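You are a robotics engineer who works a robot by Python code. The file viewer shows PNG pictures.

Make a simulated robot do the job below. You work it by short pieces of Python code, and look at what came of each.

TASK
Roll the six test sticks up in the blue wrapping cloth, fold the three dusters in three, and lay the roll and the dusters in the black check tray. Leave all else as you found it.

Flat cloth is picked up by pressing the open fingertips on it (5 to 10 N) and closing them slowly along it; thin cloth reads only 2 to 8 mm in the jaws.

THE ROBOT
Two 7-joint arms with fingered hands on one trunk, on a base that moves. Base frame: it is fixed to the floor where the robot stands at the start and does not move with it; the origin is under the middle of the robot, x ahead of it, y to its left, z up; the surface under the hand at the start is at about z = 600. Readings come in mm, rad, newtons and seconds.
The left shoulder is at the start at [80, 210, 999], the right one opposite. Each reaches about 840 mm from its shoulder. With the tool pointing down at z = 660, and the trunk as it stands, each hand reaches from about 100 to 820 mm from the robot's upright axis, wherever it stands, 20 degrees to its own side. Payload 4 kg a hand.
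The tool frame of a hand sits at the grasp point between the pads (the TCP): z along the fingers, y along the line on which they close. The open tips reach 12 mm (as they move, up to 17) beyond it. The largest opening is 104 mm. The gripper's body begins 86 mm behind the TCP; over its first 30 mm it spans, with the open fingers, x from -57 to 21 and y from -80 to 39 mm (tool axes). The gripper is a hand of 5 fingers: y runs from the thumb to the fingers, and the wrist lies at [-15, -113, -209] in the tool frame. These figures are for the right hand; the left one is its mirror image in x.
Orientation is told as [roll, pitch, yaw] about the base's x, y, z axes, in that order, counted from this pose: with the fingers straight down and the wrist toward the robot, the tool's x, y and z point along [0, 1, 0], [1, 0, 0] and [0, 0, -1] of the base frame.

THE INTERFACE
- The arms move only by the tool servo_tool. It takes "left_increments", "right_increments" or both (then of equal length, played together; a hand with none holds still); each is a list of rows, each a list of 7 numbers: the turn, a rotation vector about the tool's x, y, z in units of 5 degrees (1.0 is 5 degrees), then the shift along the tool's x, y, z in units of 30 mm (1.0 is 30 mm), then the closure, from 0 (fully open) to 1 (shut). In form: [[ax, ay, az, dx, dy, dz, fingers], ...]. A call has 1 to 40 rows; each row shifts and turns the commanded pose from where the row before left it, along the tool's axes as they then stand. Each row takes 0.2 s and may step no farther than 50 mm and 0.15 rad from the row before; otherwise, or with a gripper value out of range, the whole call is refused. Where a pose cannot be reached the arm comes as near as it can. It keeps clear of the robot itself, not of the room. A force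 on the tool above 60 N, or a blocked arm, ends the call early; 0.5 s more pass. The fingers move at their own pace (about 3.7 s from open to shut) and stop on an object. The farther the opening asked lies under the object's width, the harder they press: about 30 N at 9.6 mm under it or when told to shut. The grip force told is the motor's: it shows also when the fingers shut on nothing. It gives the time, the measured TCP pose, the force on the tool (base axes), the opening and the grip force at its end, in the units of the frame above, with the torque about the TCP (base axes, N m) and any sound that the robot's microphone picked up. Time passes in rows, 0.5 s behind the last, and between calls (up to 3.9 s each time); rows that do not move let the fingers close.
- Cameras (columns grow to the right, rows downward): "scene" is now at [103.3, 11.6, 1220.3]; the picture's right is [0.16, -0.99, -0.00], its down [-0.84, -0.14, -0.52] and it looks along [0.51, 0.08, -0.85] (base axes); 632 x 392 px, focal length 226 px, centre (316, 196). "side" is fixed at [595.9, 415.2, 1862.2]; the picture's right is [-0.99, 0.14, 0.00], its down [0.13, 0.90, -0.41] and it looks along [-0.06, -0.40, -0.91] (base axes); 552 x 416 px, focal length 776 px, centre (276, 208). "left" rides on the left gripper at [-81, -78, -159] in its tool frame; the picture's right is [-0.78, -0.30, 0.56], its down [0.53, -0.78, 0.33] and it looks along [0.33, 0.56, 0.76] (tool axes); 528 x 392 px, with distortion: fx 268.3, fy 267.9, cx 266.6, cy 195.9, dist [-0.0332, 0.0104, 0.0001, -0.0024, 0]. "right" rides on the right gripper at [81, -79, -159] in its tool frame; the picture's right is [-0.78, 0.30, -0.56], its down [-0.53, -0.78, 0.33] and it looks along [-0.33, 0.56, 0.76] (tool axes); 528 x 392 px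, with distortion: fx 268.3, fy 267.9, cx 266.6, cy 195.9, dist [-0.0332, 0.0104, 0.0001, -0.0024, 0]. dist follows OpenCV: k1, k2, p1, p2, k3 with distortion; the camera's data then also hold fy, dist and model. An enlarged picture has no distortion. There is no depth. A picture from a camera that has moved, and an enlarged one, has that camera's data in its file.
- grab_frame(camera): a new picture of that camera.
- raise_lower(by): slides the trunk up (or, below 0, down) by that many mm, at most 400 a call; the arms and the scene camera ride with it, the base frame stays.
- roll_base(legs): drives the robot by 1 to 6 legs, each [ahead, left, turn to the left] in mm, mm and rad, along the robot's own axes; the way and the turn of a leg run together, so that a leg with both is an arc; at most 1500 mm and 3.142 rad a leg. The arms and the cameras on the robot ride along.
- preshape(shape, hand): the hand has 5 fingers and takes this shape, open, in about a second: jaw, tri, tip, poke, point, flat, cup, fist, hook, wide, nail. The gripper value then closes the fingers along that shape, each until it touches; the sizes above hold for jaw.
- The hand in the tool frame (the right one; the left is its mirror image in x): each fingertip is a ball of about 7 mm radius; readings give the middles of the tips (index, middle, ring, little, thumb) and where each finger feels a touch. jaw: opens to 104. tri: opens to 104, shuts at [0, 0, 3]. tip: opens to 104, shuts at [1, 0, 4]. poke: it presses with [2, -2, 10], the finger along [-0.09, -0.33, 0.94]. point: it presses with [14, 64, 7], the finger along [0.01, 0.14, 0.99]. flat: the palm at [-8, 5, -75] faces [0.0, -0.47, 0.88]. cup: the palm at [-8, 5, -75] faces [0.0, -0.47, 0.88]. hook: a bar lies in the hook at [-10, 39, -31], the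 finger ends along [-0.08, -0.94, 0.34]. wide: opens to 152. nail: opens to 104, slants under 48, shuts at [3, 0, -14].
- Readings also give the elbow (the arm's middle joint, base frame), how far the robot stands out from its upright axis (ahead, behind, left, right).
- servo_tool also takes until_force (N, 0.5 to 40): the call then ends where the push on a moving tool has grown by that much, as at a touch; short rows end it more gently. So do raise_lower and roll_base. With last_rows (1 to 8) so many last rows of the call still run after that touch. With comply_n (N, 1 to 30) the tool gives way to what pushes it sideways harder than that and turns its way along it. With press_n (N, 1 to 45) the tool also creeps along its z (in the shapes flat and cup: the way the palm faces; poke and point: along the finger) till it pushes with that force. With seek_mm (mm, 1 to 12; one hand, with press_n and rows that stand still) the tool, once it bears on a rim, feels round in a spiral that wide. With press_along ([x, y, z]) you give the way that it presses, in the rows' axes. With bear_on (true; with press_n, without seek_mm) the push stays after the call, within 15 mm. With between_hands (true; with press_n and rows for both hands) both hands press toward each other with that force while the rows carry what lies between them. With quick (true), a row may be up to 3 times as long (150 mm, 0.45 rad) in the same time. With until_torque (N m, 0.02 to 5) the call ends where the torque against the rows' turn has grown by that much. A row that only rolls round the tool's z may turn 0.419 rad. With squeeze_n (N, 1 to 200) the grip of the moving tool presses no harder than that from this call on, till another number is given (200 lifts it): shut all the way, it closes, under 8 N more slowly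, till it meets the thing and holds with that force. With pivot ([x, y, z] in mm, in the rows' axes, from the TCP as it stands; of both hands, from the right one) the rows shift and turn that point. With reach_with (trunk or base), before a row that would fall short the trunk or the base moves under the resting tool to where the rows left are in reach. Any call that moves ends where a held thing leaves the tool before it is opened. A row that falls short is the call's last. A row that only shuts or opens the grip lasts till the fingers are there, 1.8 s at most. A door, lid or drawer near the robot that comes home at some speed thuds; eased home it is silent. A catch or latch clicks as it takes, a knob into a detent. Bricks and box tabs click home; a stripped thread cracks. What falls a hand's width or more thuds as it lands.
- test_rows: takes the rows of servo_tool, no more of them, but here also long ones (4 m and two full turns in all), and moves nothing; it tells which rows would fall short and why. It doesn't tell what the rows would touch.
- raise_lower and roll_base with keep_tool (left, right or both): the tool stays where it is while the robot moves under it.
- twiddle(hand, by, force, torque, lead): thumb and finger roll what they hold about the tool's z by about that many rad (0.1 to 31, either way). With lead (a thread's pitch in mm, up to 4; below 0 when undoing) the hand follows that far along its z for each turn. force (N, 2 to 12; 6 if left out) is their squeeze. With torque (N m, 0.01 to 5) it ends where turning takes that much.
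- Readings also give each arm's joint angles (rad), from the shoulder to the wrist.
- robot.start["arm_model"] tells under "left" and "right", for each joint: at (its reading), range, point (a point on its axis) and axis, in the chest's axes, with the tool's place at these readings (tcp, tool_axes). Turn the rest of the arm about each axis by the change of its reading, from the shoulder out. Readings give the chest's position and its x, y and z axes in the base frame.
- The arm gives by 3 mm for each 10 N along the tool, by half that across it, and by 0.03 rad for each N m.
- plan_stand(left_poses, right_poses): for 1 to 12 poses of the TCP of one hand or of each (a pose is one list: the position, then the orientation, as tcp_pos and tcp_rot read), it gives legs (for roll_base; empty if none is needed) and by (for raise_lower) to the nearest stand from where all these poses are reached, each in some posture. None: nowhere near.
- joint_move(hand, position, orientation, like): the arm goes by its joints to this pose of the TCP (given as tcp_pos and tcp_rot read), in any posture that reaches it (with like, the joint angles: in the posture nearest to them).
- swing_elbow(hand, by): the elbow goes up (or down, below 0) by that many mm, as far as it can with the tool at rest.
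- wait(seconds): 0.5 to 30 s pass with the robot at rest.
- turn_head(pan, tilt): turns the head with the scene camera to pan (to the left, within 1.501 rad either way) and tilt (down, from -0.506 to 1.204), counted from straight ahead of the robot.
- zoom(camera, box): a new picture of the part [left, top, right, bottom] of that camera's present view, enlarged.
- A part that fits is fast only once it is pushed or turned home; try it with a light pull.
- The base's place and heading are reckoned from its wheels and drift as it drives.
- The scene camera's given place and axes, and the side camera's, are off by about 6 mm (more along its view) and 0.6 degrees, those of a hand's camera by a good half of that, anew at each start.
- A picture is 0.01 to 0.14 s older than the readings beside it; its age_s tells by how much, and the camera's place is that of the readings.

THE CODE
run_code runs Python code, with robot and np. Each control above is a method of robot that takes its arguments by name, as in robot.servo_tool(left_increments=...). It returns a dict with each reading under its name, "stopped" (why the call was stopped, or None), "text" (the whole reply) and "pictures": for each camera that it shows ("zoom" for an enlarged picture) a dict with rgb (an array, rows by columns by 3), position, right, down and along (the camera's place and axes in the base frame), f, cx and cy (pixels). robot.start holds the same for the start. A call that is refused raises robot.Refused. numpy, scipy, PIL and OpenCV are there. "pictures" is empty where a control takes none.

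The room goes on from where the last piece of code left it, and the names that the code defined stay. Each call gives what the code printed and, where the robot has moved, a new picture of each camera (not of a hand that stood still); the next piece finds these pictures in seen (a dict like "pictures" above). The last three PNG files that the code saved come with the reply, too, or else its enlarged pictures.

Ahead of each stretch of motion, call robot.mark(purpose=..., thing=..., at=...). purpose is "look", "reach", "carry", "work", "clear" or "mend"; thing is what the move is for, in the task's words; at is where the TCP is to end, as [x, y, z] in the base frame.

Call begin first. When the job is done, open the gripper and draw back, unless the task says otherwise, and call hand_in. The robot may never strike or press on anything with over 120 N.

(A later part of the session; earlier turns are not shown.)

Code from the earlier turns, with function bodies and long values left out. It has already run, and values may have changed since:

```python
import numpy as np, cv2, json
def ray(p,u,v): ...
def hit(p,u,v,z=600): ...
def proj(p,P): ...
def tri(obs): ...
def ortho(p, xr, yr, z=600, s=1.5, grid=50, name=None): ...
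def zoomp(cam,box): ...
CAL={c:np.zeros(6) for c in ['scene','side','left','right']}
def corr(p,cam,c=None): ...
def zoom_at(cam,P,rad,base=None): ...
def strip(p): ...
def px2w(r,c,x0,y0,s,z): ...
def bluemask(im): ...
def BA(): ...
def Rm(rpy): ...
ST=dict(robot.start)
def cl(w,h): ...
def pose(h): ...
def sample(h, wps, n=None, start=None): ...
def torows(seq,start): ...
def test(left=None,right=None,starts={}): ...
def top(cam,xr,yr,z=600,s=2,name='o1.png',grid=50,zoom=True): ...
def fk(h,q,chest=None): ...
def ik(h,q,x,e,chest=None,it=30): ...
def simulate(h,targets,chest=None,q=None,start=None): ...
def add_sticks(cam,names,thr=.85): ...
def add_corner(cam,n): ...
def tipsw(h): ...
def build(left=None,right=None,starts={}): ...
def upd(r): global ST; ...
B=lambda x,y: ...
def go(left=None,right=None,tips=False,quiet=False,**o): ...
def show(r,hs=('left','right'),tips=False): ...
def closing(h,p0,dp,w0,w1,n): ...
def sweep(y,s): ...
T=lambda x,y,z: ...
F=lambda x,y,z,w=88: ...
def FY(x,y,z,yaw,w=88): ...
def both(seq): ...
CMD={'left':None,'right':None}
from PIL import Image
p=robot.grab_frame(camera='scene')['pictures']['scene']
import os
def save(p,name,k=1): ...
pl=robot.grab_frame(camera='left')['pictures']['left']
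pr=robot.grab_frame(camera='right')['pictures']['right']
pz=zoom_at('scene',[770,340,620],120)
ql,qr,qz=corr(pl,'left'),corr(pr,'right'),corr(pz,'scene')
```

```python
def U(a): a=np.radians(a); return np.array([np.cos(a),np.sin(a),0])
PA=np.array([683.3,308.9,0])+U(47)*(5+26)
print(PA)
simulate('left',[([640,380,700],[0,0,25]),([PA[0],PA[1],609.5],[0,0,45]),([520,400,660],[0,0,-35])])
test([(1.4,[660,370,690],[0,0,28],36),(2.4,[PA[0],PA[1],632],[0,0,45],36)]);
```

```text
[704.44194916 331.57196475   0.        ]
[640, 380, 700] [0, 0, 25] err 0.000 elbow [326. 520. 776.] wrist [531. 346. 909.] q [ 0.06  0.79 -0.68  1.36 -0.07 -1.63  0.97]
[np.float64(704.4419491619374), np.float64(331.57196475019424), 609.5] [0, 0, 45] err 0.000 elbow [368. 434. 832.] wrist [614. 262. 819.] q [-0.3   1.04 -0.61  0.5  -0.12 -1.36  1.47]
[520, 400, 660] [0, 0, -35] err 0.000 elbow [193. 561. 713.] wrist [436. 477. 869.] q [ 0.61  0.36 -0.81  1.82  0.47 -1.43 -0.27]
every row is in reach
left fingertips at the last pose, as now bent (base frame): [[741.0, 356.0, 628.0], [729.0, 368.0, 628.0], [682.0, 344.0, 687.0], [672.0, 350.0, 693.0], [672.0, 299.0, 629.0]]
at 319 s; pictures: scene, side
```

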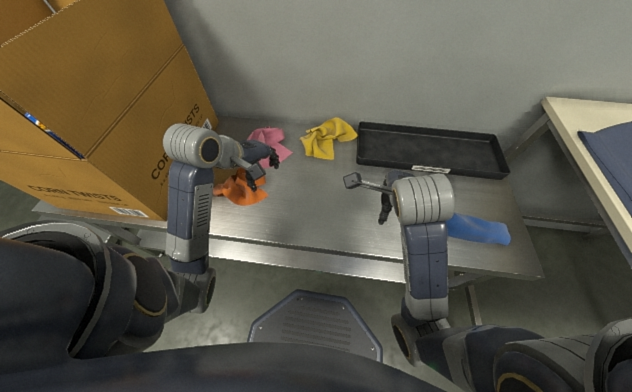

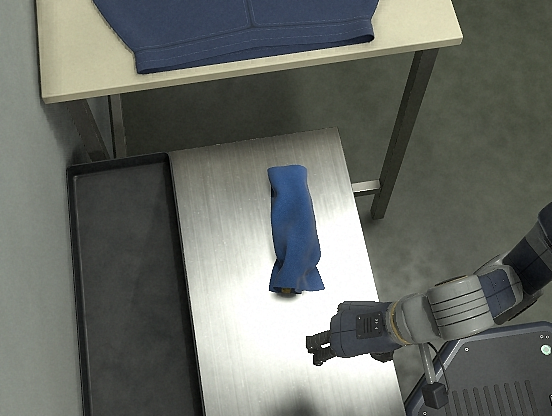

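```python
P=np.array([PA[0],PA[1],609.5])
robot.mark(purpose='reach',thing='yellow duster, near corner',at=P.round().tolist())
r=go(left=[(1.4,[660,370,692],[0,0,28],36),(2.4,[P[0]-1,P[1],632],[0,0,45],36),(3.2,P,None,36)],tips=True,squeeze_n=14)
save(zoom_at('left',[700,330,605],70),'o1.png',1.6)
```

```text
t 322.6 stopped None
  left [705.0, 330.2, 613.3] [-0.2 -0.3 44.9] err [ 0.6 -1.4  3.8] F [-0.5, 0.7, 7.3] w 37.5 gf 0.0 touch None
   tips [[-8.4, 25.0, 4.2], [-0.2, -26.3, 2.8]] j [-0.297, 1.026, -0.576, 0.538, -0.162, -1.381, 1.457] elb [366.0, 433.0, 829.0]
at 323 s; pictures: scene, left, side, o1.png
```

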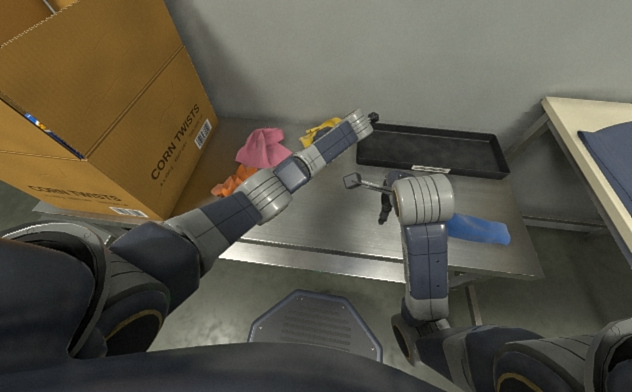

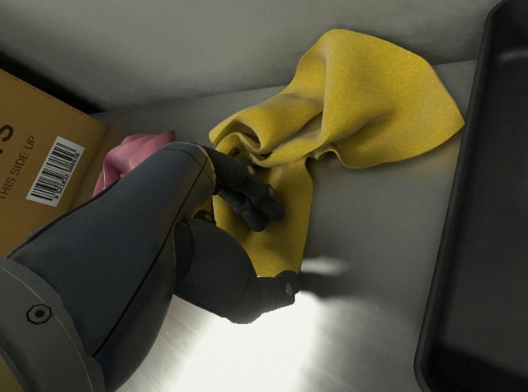

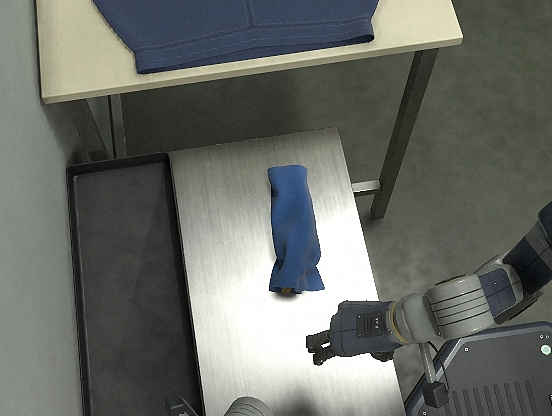

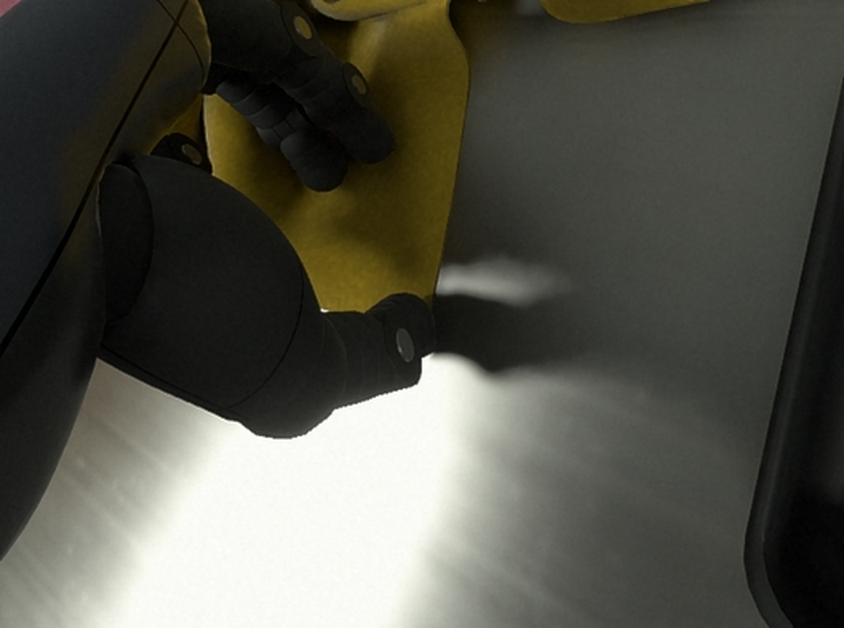

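```python
robot.mark(purpose='work',thing='yellow duster, pinch near corner',at=(P-U(45)*5).round().tolist())
r=go(left=closing('left',P,-U(45)*5,36,14,5)+[(1.8,None,None,0)],tips=True,squeeze_n=14)
save(zoom_at('left',[700,330,605],50),'o1.png',1.6)
```

```text
t 325.1 stopped None
  left [702.0, 327.1, 613.1] [-0.2 -0.4 45. ] err [ 1.1 -0.9  3.6] F [0.2, 0.9, 5.8] w 6.5 gf 14.1 touch None
   tips [[-8.3, 8.7, 2.9], [-2.0, -4.4, 0.8]] j [-0.302, 1.018, -0.578, 0.553, -0.166, -1.393, 1.464] elb [364.0, 433.0, 827.0]
at 325 s; pictures: scene, left, side, o1.png
```

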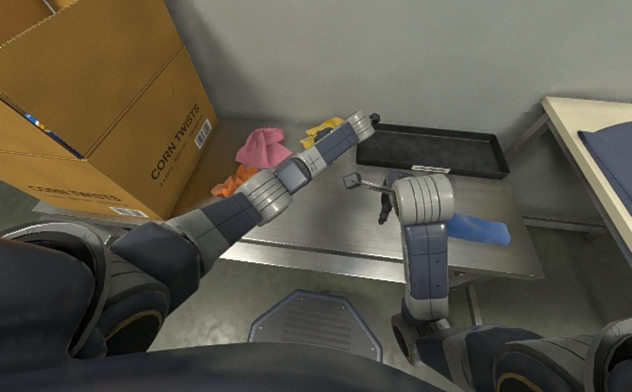

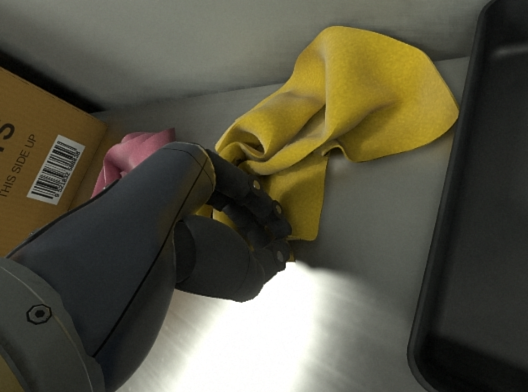

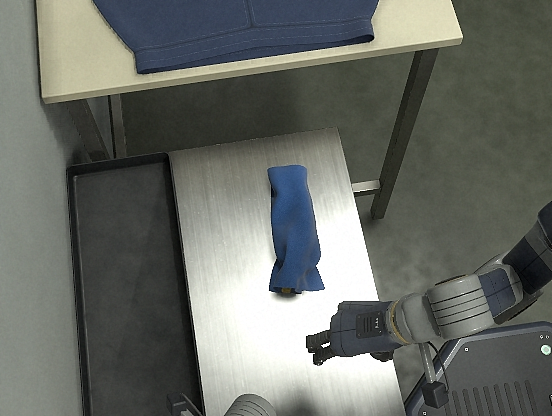

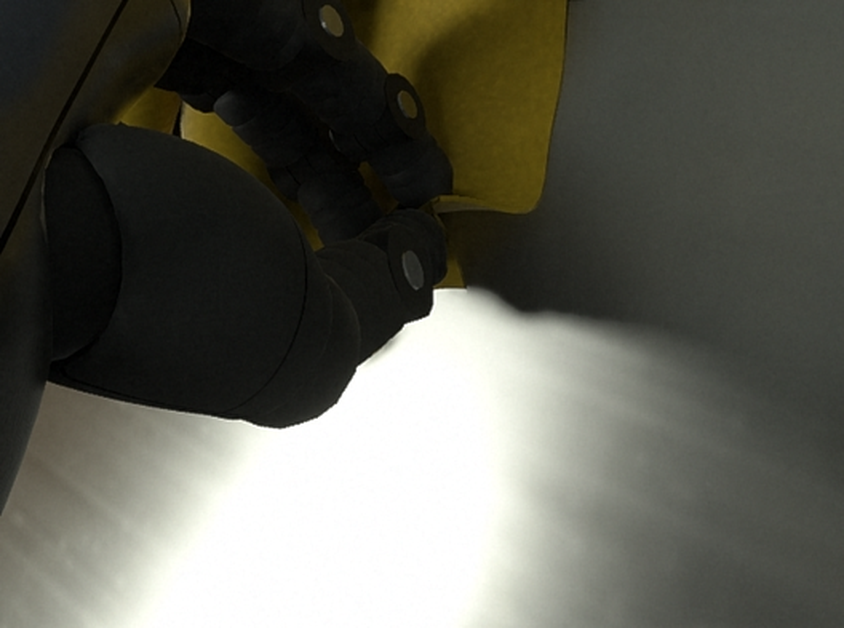

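```python
robot.mark(purpose='work',thing='yellow duster, draw it out',at=[490,395,700])
r=go(left=[(0.8,[695,322,645],None,0),(2.0,[600,345,700],[0,0,10]),(3.2,[490,395,700],[0,0,-35])],tips=True)
q2=top('scene',(400,880),(150,620),z=605,s=2,name='o1.png')
```

```text
t 329.6 stopped None
  left [490.2, 394.6, 700.5] [  0.    0.  -35.4] err [ 0.2 -0.4  0.5] F [0.2, -2.3, 0.5] w 1.1 gf 14.5 touch None
   tips [[-9.5, 6.6, 4.7], [-1.4, 0.6, -0.3]] j [0.567, 0.358, -0.761, 1.988, 0.468, -1.599, -0.208] elb [195.0, 556.0, 712.0]
at 330 s; pictures: scene, left, side, o1.png
```

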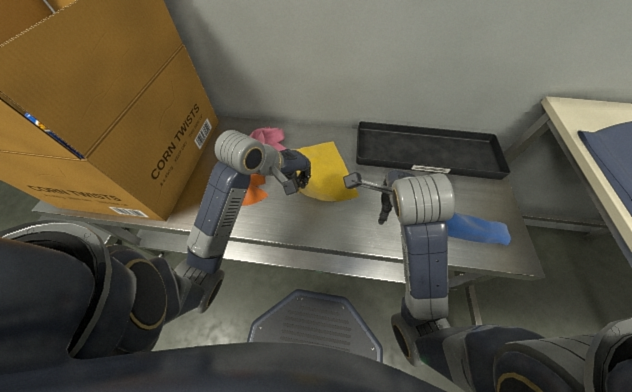

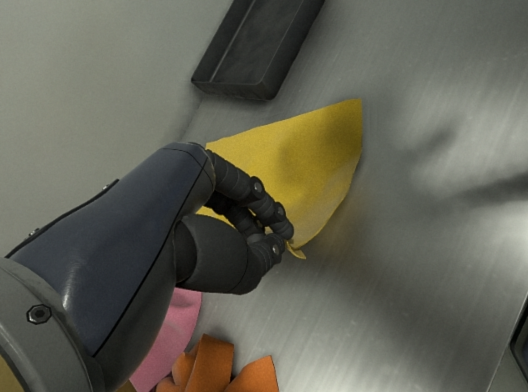

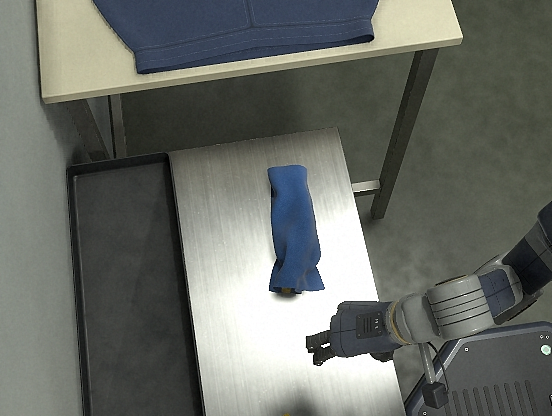

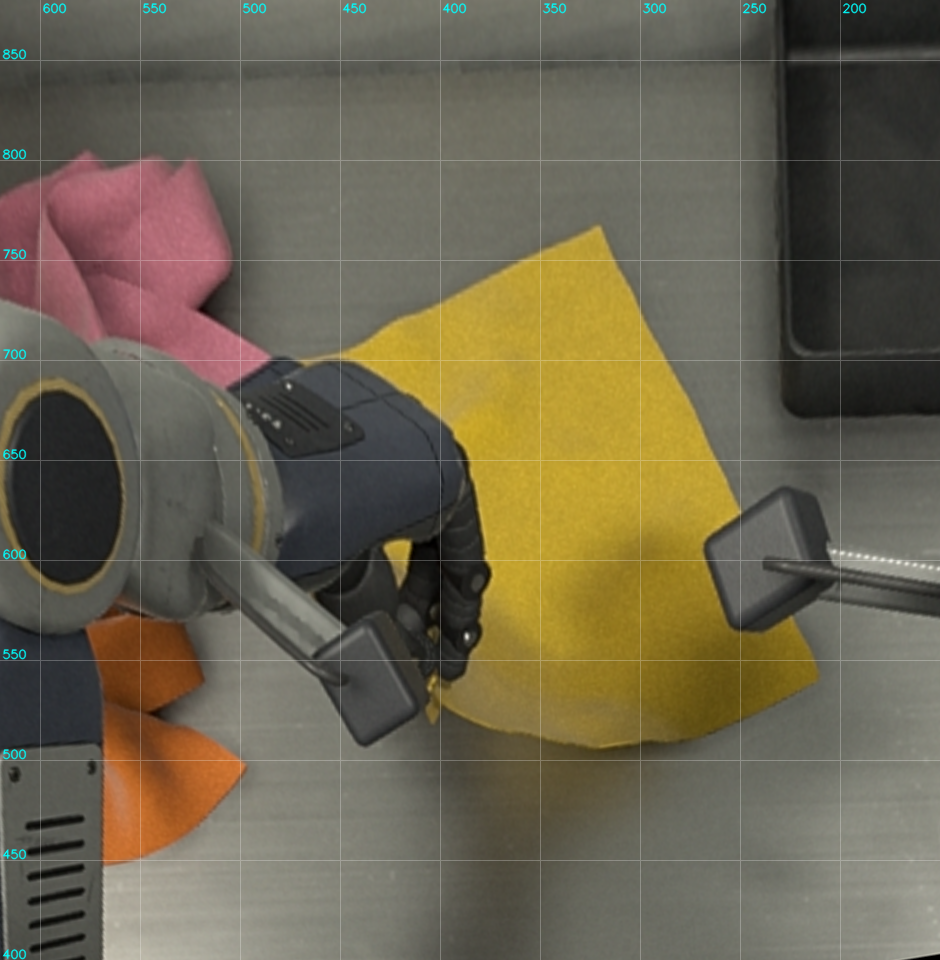

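```python
import cv2
def grab(c): return robot.grab_frame(camera=c)['pictures'][c]
q1=top('right',(480,620),(150,290),z=601,s=5,name='o1.png',grid=20)
q2=top('left',(480,620),(150,290),z=601,s=5,name='o2.png',grid=20)
save(zoom_at('left',[490,395,695],35),'o3.png',1.6)
a=np.hstack([np.array(Image.open(n)) for n in('o1.png','o2.png')]);Image.fromarray(a).save('o1.png')
```

```text
at 330 s; pictures: o2.png, o3.png, o1.png
```

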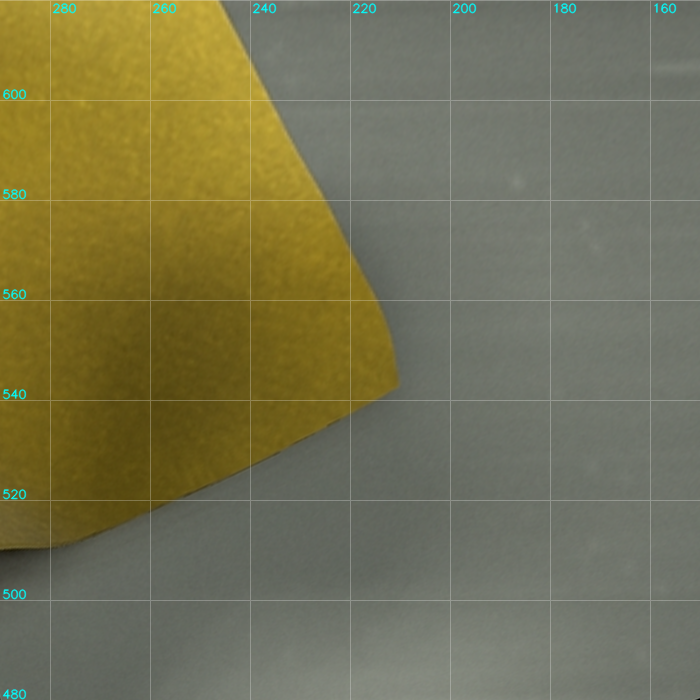

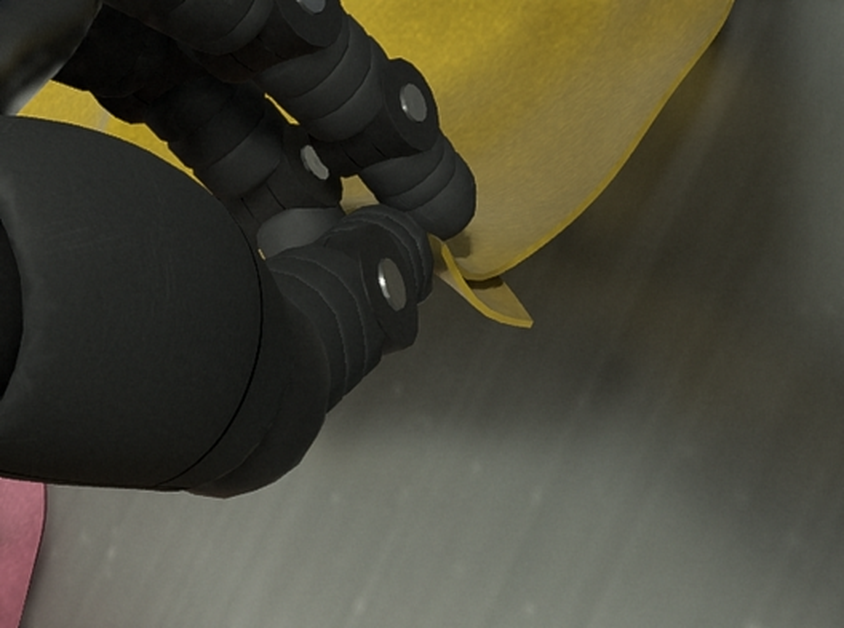

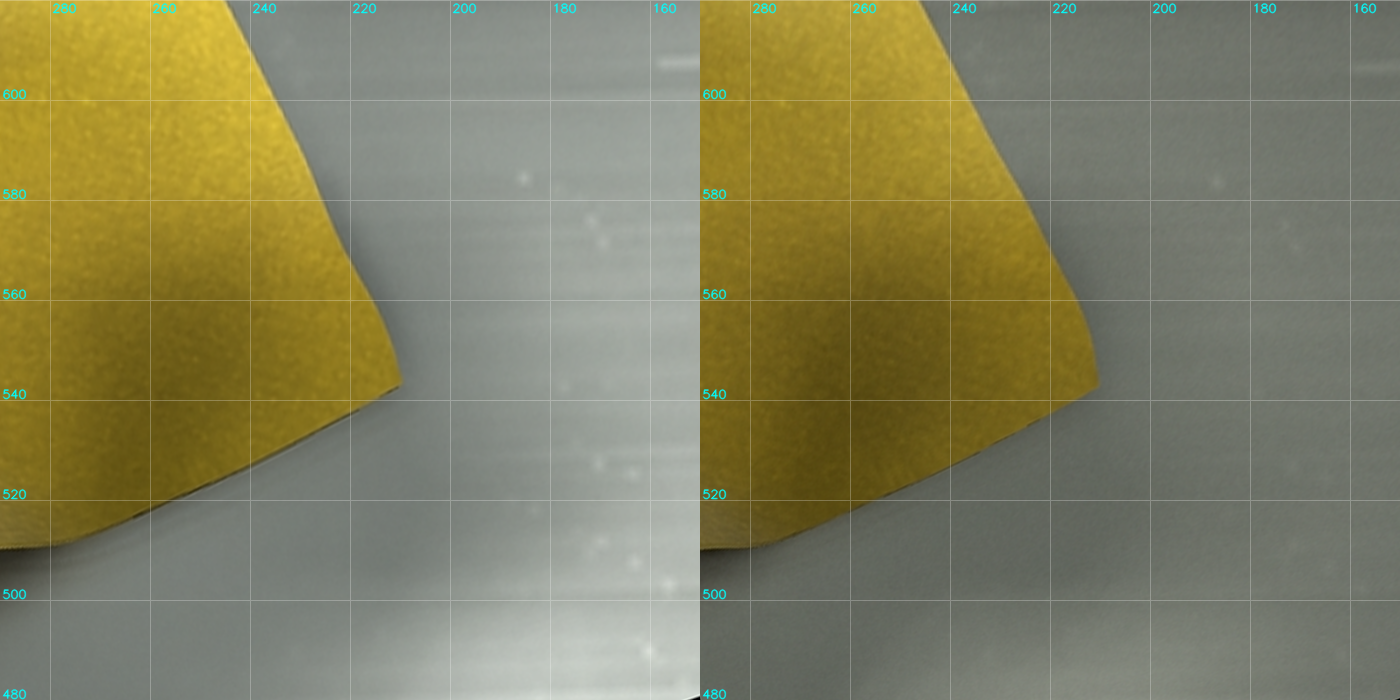

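```python
P=np.array([543,210,609.5])+U(71)*(4+26)
robot.mark(purpose='reach',thing='yellow duster, second corner',at=P.round().tolist())
r=go(right=[(1.4,[520,215,680],[0,0,50],36),(2.4,[P[0],P[1]-1,628],[0,0,73],36),(3.0,P,None,36)],tips=True,squeeze_n=14)
robot.mark(purpose='work',thing='yellow duster, pinch second corner',at=(P-U(73)*5).round().tolist())
r=go(right=closing('right',P,-U(73)*5,36,14,5)+[(1.8,None,None,0)],tips=True,squeeze_n=14)
save(zoom_at('right',[P[0],P[1],605],50),'o1.png',1.6)
```

```text
t 334.5 stopped None
  right [552.9, 238.6, 612.9] [ 0.1  0.2 73. ] err [0.1 0.2 3.4] F [-2.1, -0.8, 9.1] w 35.1 gf 0.1 touch None
   tips [[8.9, 24.6, 4.0], [0.6, -25.8, 3.2]] j [-0.014, 0.506, -0.162, 1.333, 0.646, -1.513, -1.037] elb [253.0, 74.0, 726.0]
t 337.4 stopped None
  right [551.8, 234.1, 611.8] [ 0.1 -0.2 72.9] err [0.5 0.5 2.3] F [-0.2, 0.4, 4.6] w 7.3 gf 14.0 touch None
   tips [[8.3, 10.2, 2.7], [1.8, -0.2, 0.1]] j [-0.003, 0.497, -0.157, 1.342, 0.651, -1.518, -1.049] elb [251.0, 73.0, 725.0]
at 338 s; pictures: scene, right, side, o1.png
```

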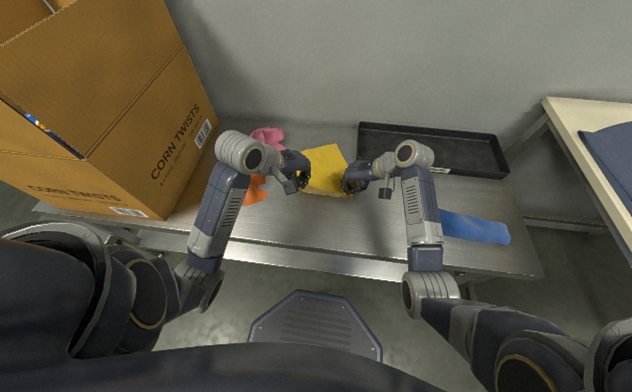

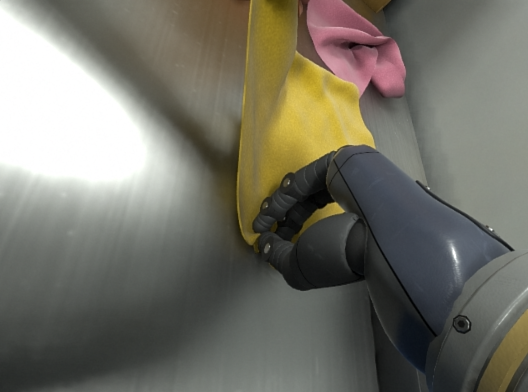

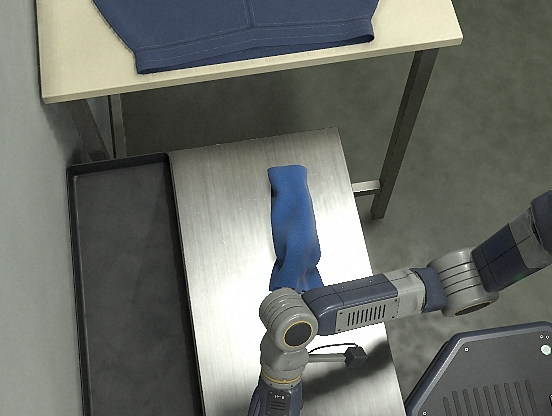

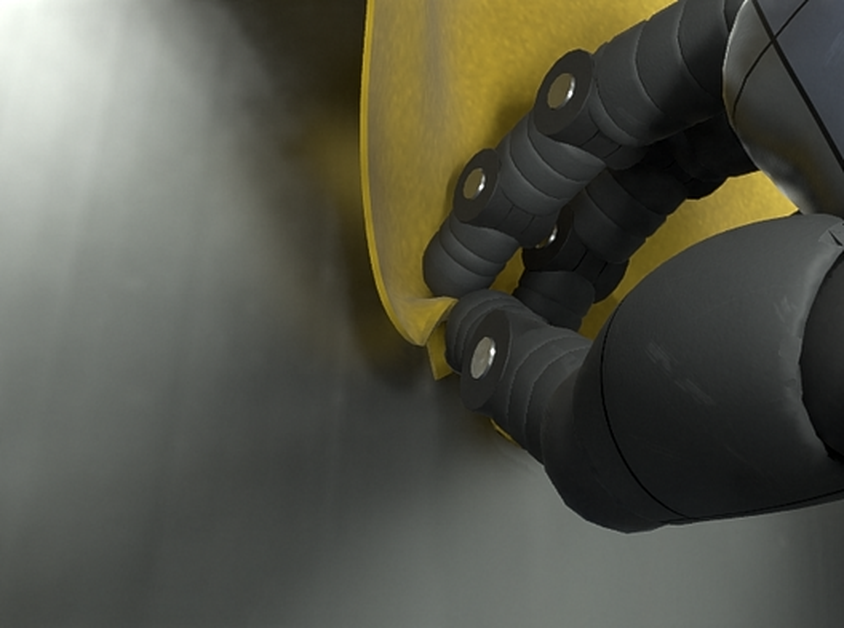

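```python
simulate('left',[([510,350,780],[0,0,-45]),([500,277,862],[0,0,-50]),([650,277,700],[0,0,-50]),([600,277,625],[0,0,-50])])
simulate('right',[([520,160,760],[0,0,60]),([500,73,862],[0,0,50]),([650,73,700],[0,0,50]),([600,73,625],[0,0,50])])
L=[(0.8,[495,392,725],[0,0,-38]),(2.0,[500,335,820],[0,0,-46]),(3.2,[490,278,862],[0,0,-50])]
R=[(0.8,[545,228,670],[0,0,70]),(2.0,[515,140,810],[0,0,56]),(3.2,[490,72,862],[0,0,50])]
test(L,R,CMD);
```

```text
[510, 350, 780] [0, 0, -45] err 0.000 elbow [295. 574. 762.] wrist [440. 441. 989.] q [ 0.36  0.72 -0.68  1.88  0.71 -1.73 -0.08]
[500, 277, 862] [0, 0, -50] err 0.000 elbow [369. 535. 827.] wrist [ 438.  373. 1071.] q [ 0.11  1.02 -0.62  1.79  0.82 -1.84  0.13]
[650, 277, 700] [0, 0, -50] err 0.000 elbow [353. 528. 804.] wrist [589. 373. 909.] q [ 0.09  0.92 -0.68  1.12  0.76 -1.26 -0.33]
[600, 277, 625] [0, 0, -50] err 0.000 elbow [298. 536. 756.] wrist [539. 373. 834.] q [ 0.15  0.68 -0.74  1.26  0.65 -1.16 -0.33]
[520, 160, 760] [0, 0, 60] err 0.000 elbow [280.  57. 741.] wrist [476.  54. 969.] q [ 0.11  0.61 -0.06  1.75  0.65 -1.95 -0.72]
[500, 73, 862] [0, 0, 50] err 0.000 elbow [302. -76. 808.] wrist [ 439.  -24. 1071.] q [ 0.67  0.95 -0.46  1.82  1.13 -2.   -0.33]
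[650, 73, 700] [0, 0, 50] err 0.000 elbow [311. -43. 794.] wrist [589. -24. 909.] q [ 0.52  0.88 -0.58  1.15  0.93 -1.45 -0.78]
[600, 73, 625] [0, 0, 50] err 0.000 elbow [251. -29. 746.] wrist [539. -24. 834.] q [ 0.62  0.63 -0.63  1.29  0.85 -1.38 -0.87]
every row is in reach
left fingertips at the last pose, as now bent (base frame): [[486.0, 265.0, 858.0], [498.0, 282.0, 861.0], [506.0, 296.0, 928.0], [514.0, 305.0, 933.0], [489.0, 276.0, 862.0]]
right fingertips at the last pose, as now bent (base frame): [[489.0, 86.0, 859.0], [500.0, 70.0, 862.0], [506.0, 53.0, 928.0], [515.0, 45.0, 932.0], [489.0, 73.0, 863.0]]
at 338 s; pictures: scene, side
```

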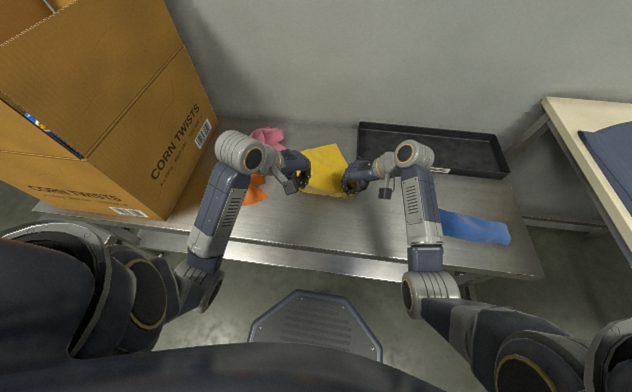

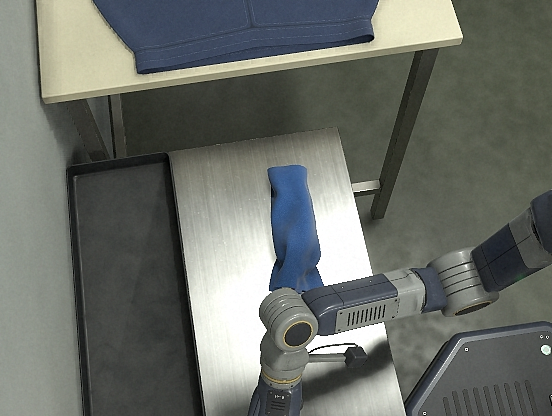

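```python
robot.mark(purpose='work',thing='yellow duster, lift by two corners',at=[490,175,862])
r=go(L,R,tips=True)
save(zoom_at('scene',[490,175,720],170),'o1.png',1.6)
```

```text
t 341.8 stopped None
  left [489.6, 277.4, 862.1] [  0.    0.  -50.1] err [-0.4 -0.6  0.1] F [1.8, -2.7, 1.2] w 1.1 gf 14.1 touch None
   tips [[-10.3, 8.4, 4.5], [-1.4, 0.6, -0.3]] j [0.168, 1.042, -0.695, 1.84, 0.873, -1.826, 0.194] elb [371.0, 550.0, 834.0]
  right [490.1, 71.7, 862.2] [ 0.   0.1 50.2] err [ 0.1 -0.3  0.2] F [-1.0, 2.6, -1.3] w 6.2 gf 14.1 touch None
   tips [[8.3, 10.2, 2.7], [0.7, 0.7, -0.9]] j [0.714, 0.948, -0.487, 1.862, 1.173, -2.002, -0.302] elb [295.0, -84.0, 809.0]
at 342 s; pictures: scene, right, left, side, o1.png
```

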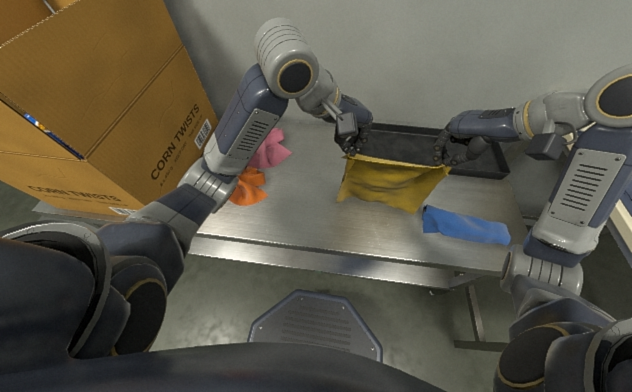

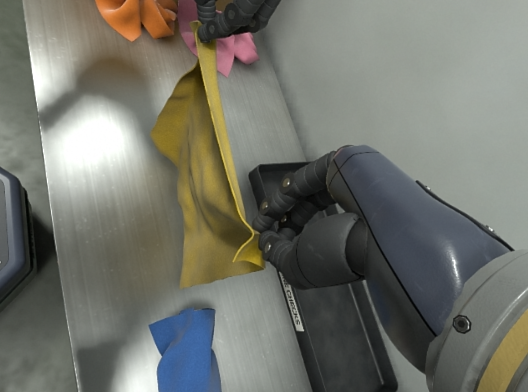

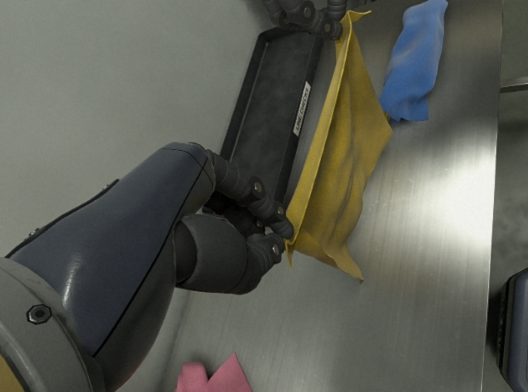

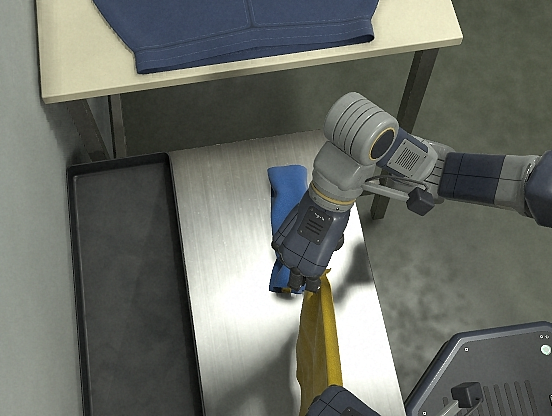

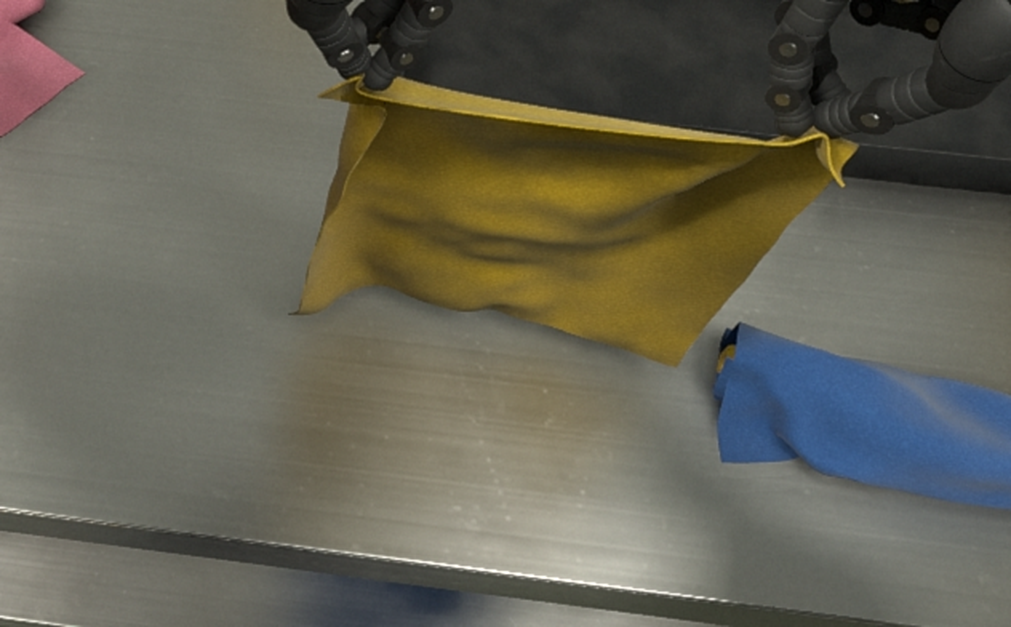

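```python
S={c:corr(seen[c],c) for c in seen if c in CAL}
z=corr(zoom_at('scene',[490,175,720],170),'scene')
print('BL',tri([(S['left'],363,281),(S['right'],150,135),(z,292/1.6,314/1.6)]))
print('BR',tri([(S['left'],393,131),(S['right'],183,287),(z,678/1.6,366/1.6)]))
print('TL',tri([(S['left'],291,266),(z,320/1.6,97/1.6)]))
print('TR',tri([(S['left'],371,12),(S['right'],234,261),(z,843/1.6,186/1.6)]))
```

```text
BL (array([487.1603074 , 283.00187611, 640.28826474]), [0.981438809639745, 1.4874413231293282, 1.2108651722291721])
BR (array([490.88348015,  51.88651866, 635.28772867]), [3.8289573823208074, 3.4803074572008064, 1.2682199021715856])
TL (array([480.59939865, 287.19372951, 844.97718888]), [0.031612834873819336, 0.031612834873986896])
TR (array([463.80633215,  65.16936251, 850.42770344]), [1.2639313234381673, 1.1225065303607356, 0.46164559377526293])
at 344 s; pictures: 450_zoom.png
```

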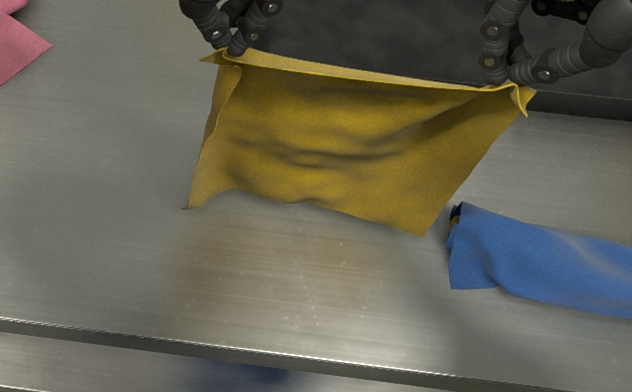

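```python
def two(path,yc,sep=205,yaw=50,pitch=0):
    # path: (t,x,z[,opening]) for both hands, mirrored about yc
    L=[(p[0],[p[1],yc+sep/2,p[2]],[0,pitch,-yaw],p[3] if len(p)>3 else None) for p in path]
    R=[(p[0],[p[1],yc-sep/2,p[2]],[0,pitch,yaw],p[3] if len(p)>3 else None) for p in path]
    return L,R
robot.mark(purpose='work',thing='yellow duster, lay two thirds flat',at=[640,177,692])
r=go(*two([(0.6,487,834),(1.0,503,816),(1.8,568,762),(2.8,638,692)],177))
q2=top('scene',(400,750),(0,380),z=602,s=2.5,name='o1.png')
```

```text
t 346.8 stopped None
  left [637.5, 278.7, 692.7] [  0.    0.  -50.1] err [-0.5 -0.8  0.7] F [1.4, -2.3, 0.6] w 1.1 gf 13.9 touch None
  right [637.3, 74.1, 692.0] [ 0.   0.2 50.2] err [-0.7 -0.4  0. ] F [-1.8, 0.0, 0.4] w 6.2 gf 14.3 touch None
at 347 s; pictures: scene, right, left, side, o1.png
```

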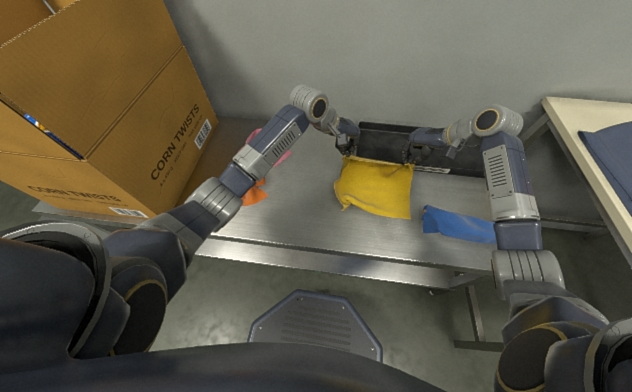

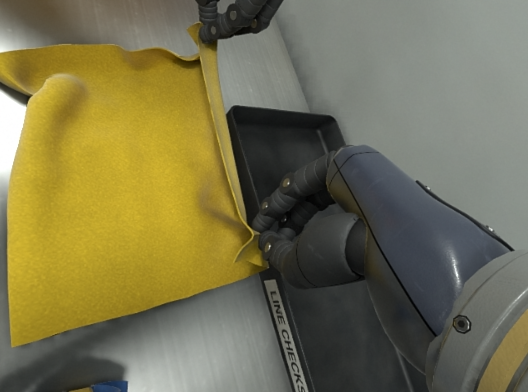

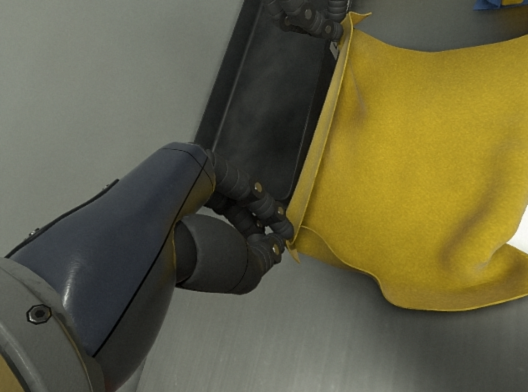

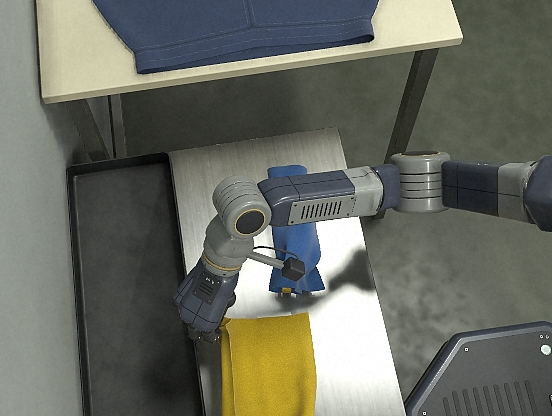

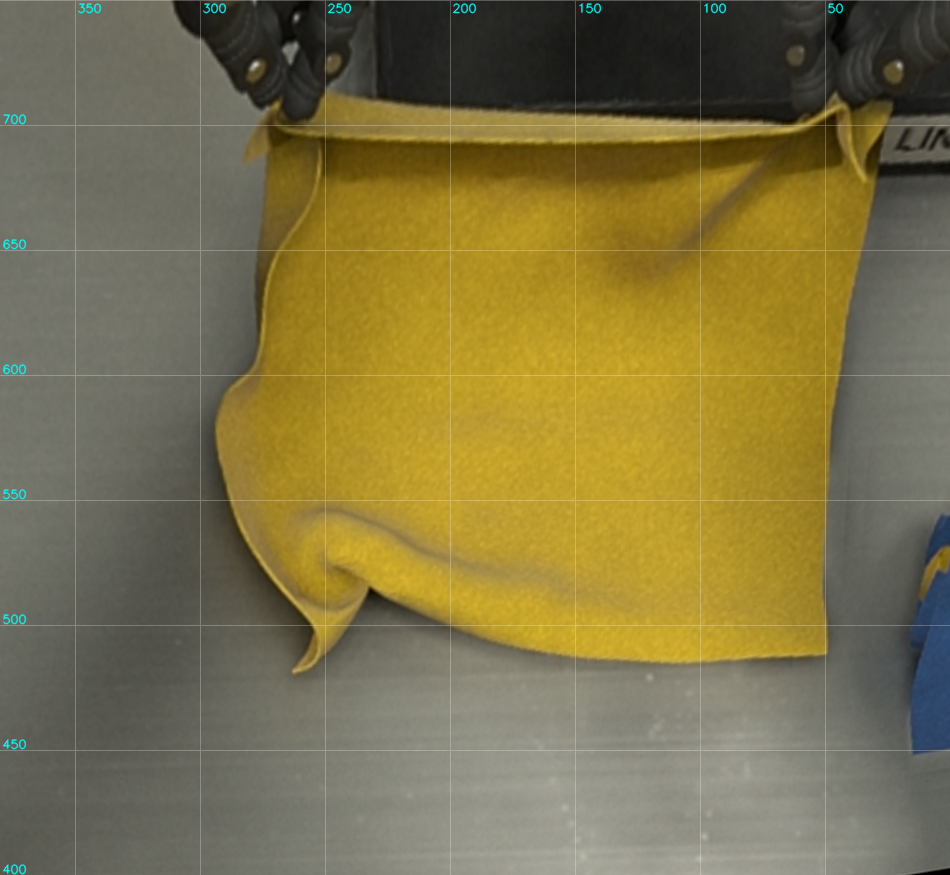

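```python
save(zoom_at('left',[540,260,605],65),'o1.png',1.6)
save(zoom_at('right',[540,260,605],65),'o2.png',1.6)
save(zoom_at('scene',[560,260,615],90),'o3.png',1.6)
```

```text
at 347 s; pictures: o1.png, o2.png, o3.png
```

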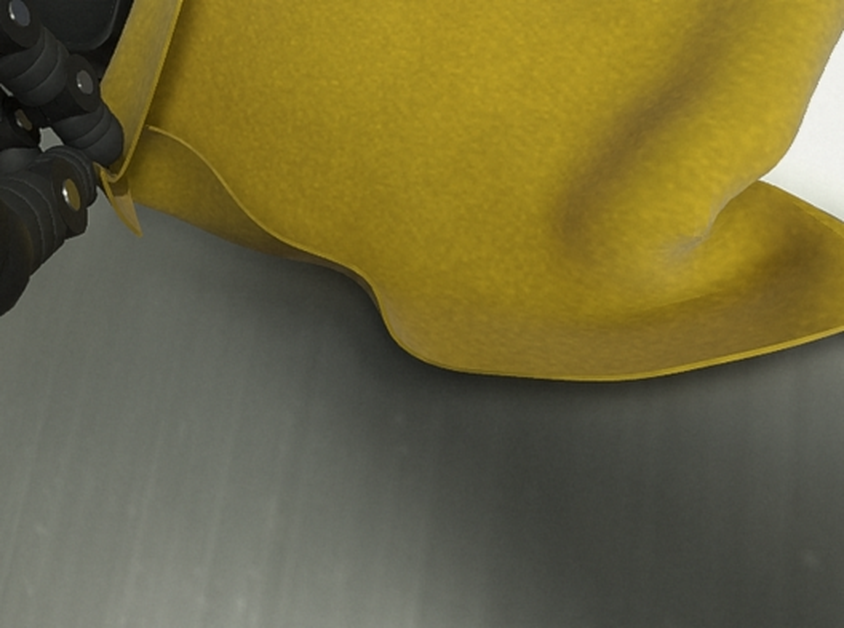

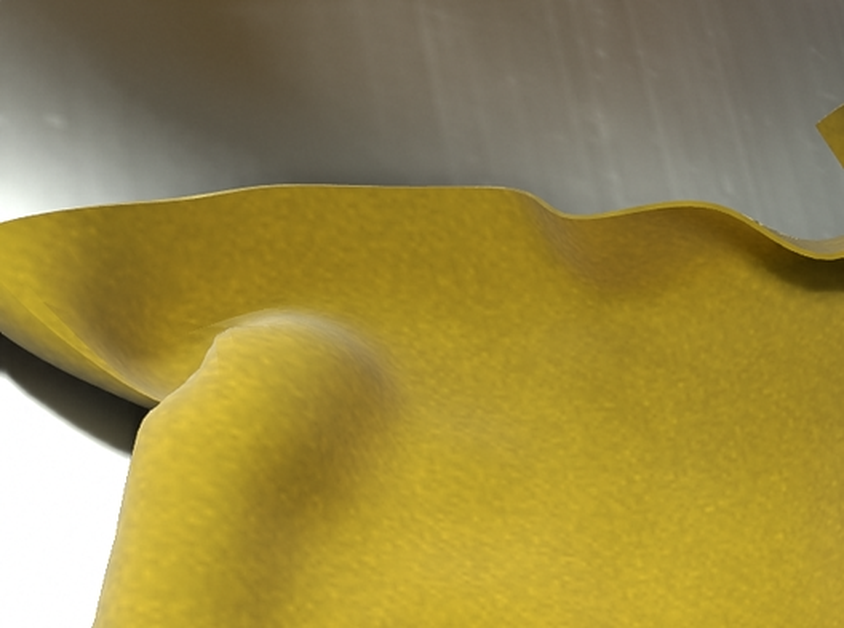

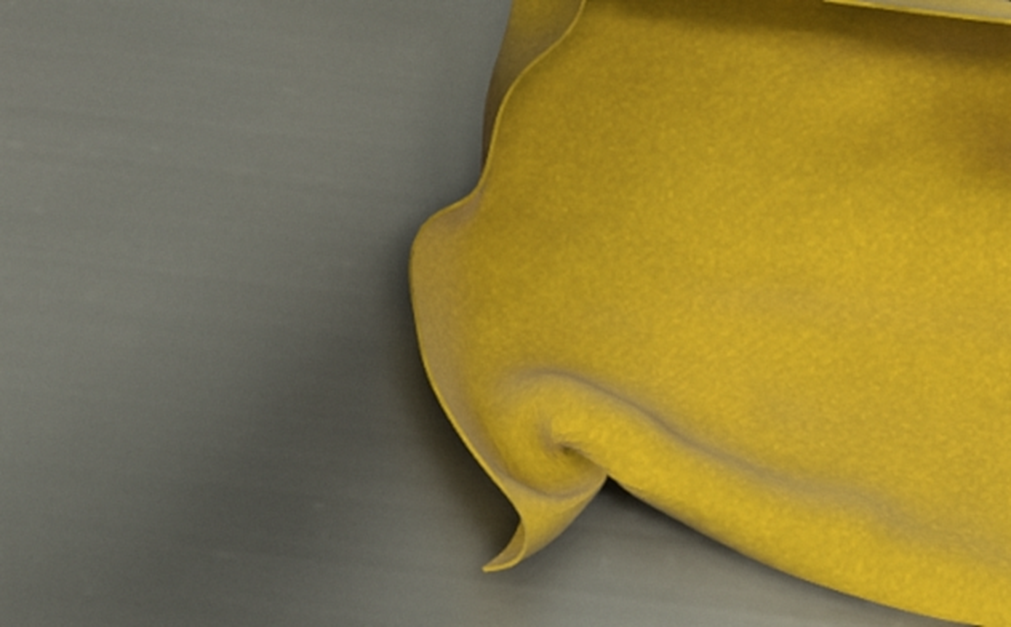

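```python
robot.mark(purpose='work',thing='yellow duster, draw the laid part smooth',at=[666,177,688])
r=go(*two([(0.8,666,688)],177))
q2=top('scene',(440,750),(0,380),z=602,s=2.5,name='o1.png')
```

```text
t 347.9 stopped None
  left [665.8, 278.5, 688.4] [  0.    0.1 -50.1] err [-0.2 -1.   0.4] F [0.2, -1.1, -0.3] w 1.1 gf 13.4 touch None
  right [665.8, 73.9, 688.2] [ 0.1  0.2 50.2] err [-0.2 -0.6  0.2] F [-1.9, 1.0, -0.6] w 6.2 gf 13.8 touch None
at 348 s; pictures: scene, right, left, side, o1.png
```

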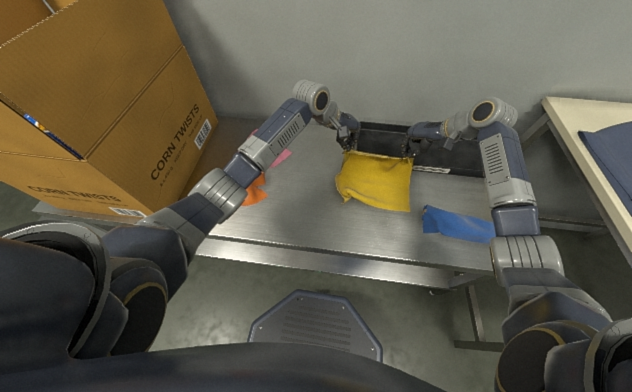

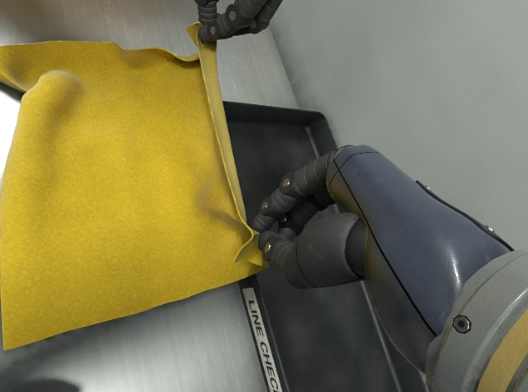

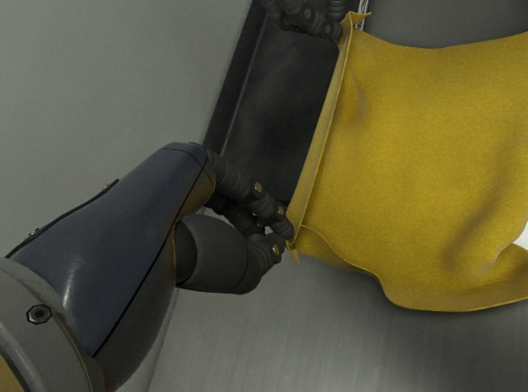

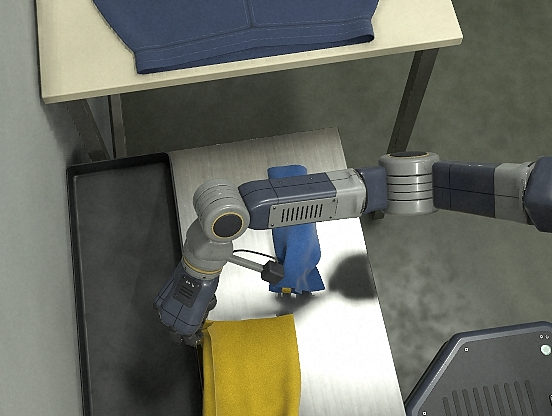

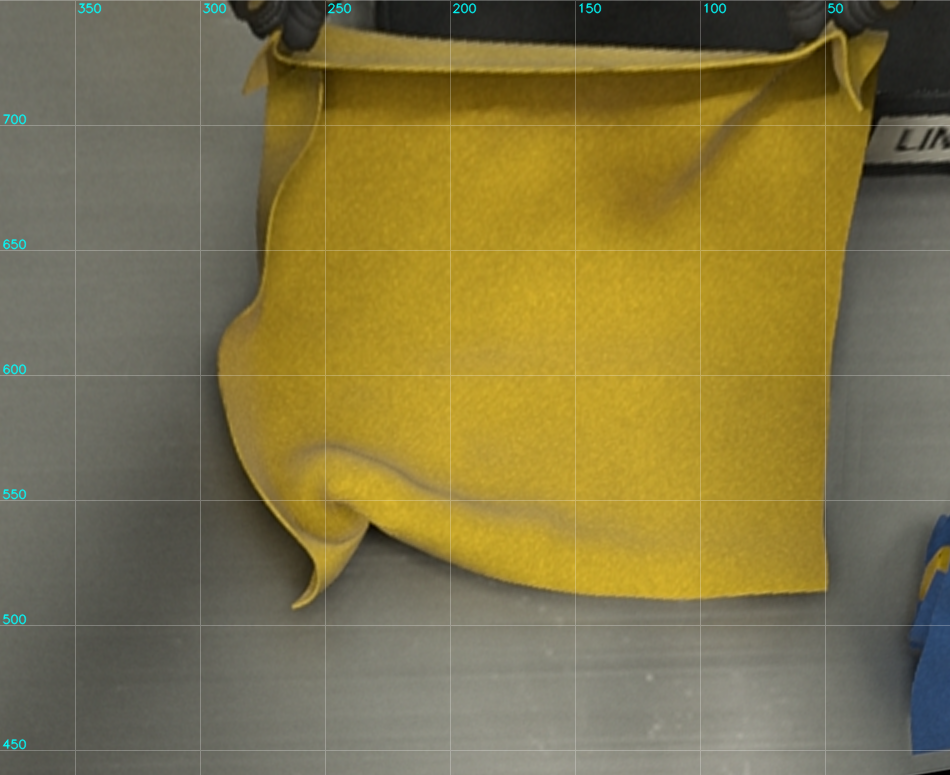

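```python
robot.mark(purpose='work',thing='yellow duster, first fold',at=[612,177,622])
r=go(*two([(0.8,638,674),(1.5,617,645),(2.2,611,622)],177,sep=207))
q2=top('scene',(440,750),(0,380),z=602,s=2.5,name='o1.png')
```

```text
t 350.7 stopped None
  left [610.6, 280.2, 621.9] [  0.    0.  -50.1] err [-0.4 -0.3 -0.1] F [1.9, -1.5, -0.3] w 1.1 gf 13.9 touch None
  right [610.3, 73.5, 621.8] [ 0.   0.1 50.2] err [-0.7  0.  -0.2] F [-0.7, -0.2, 1.1] w 6.2 gf 14.2 touch None
at 351 s; pictures: scene, right, left, side, o1.png
```

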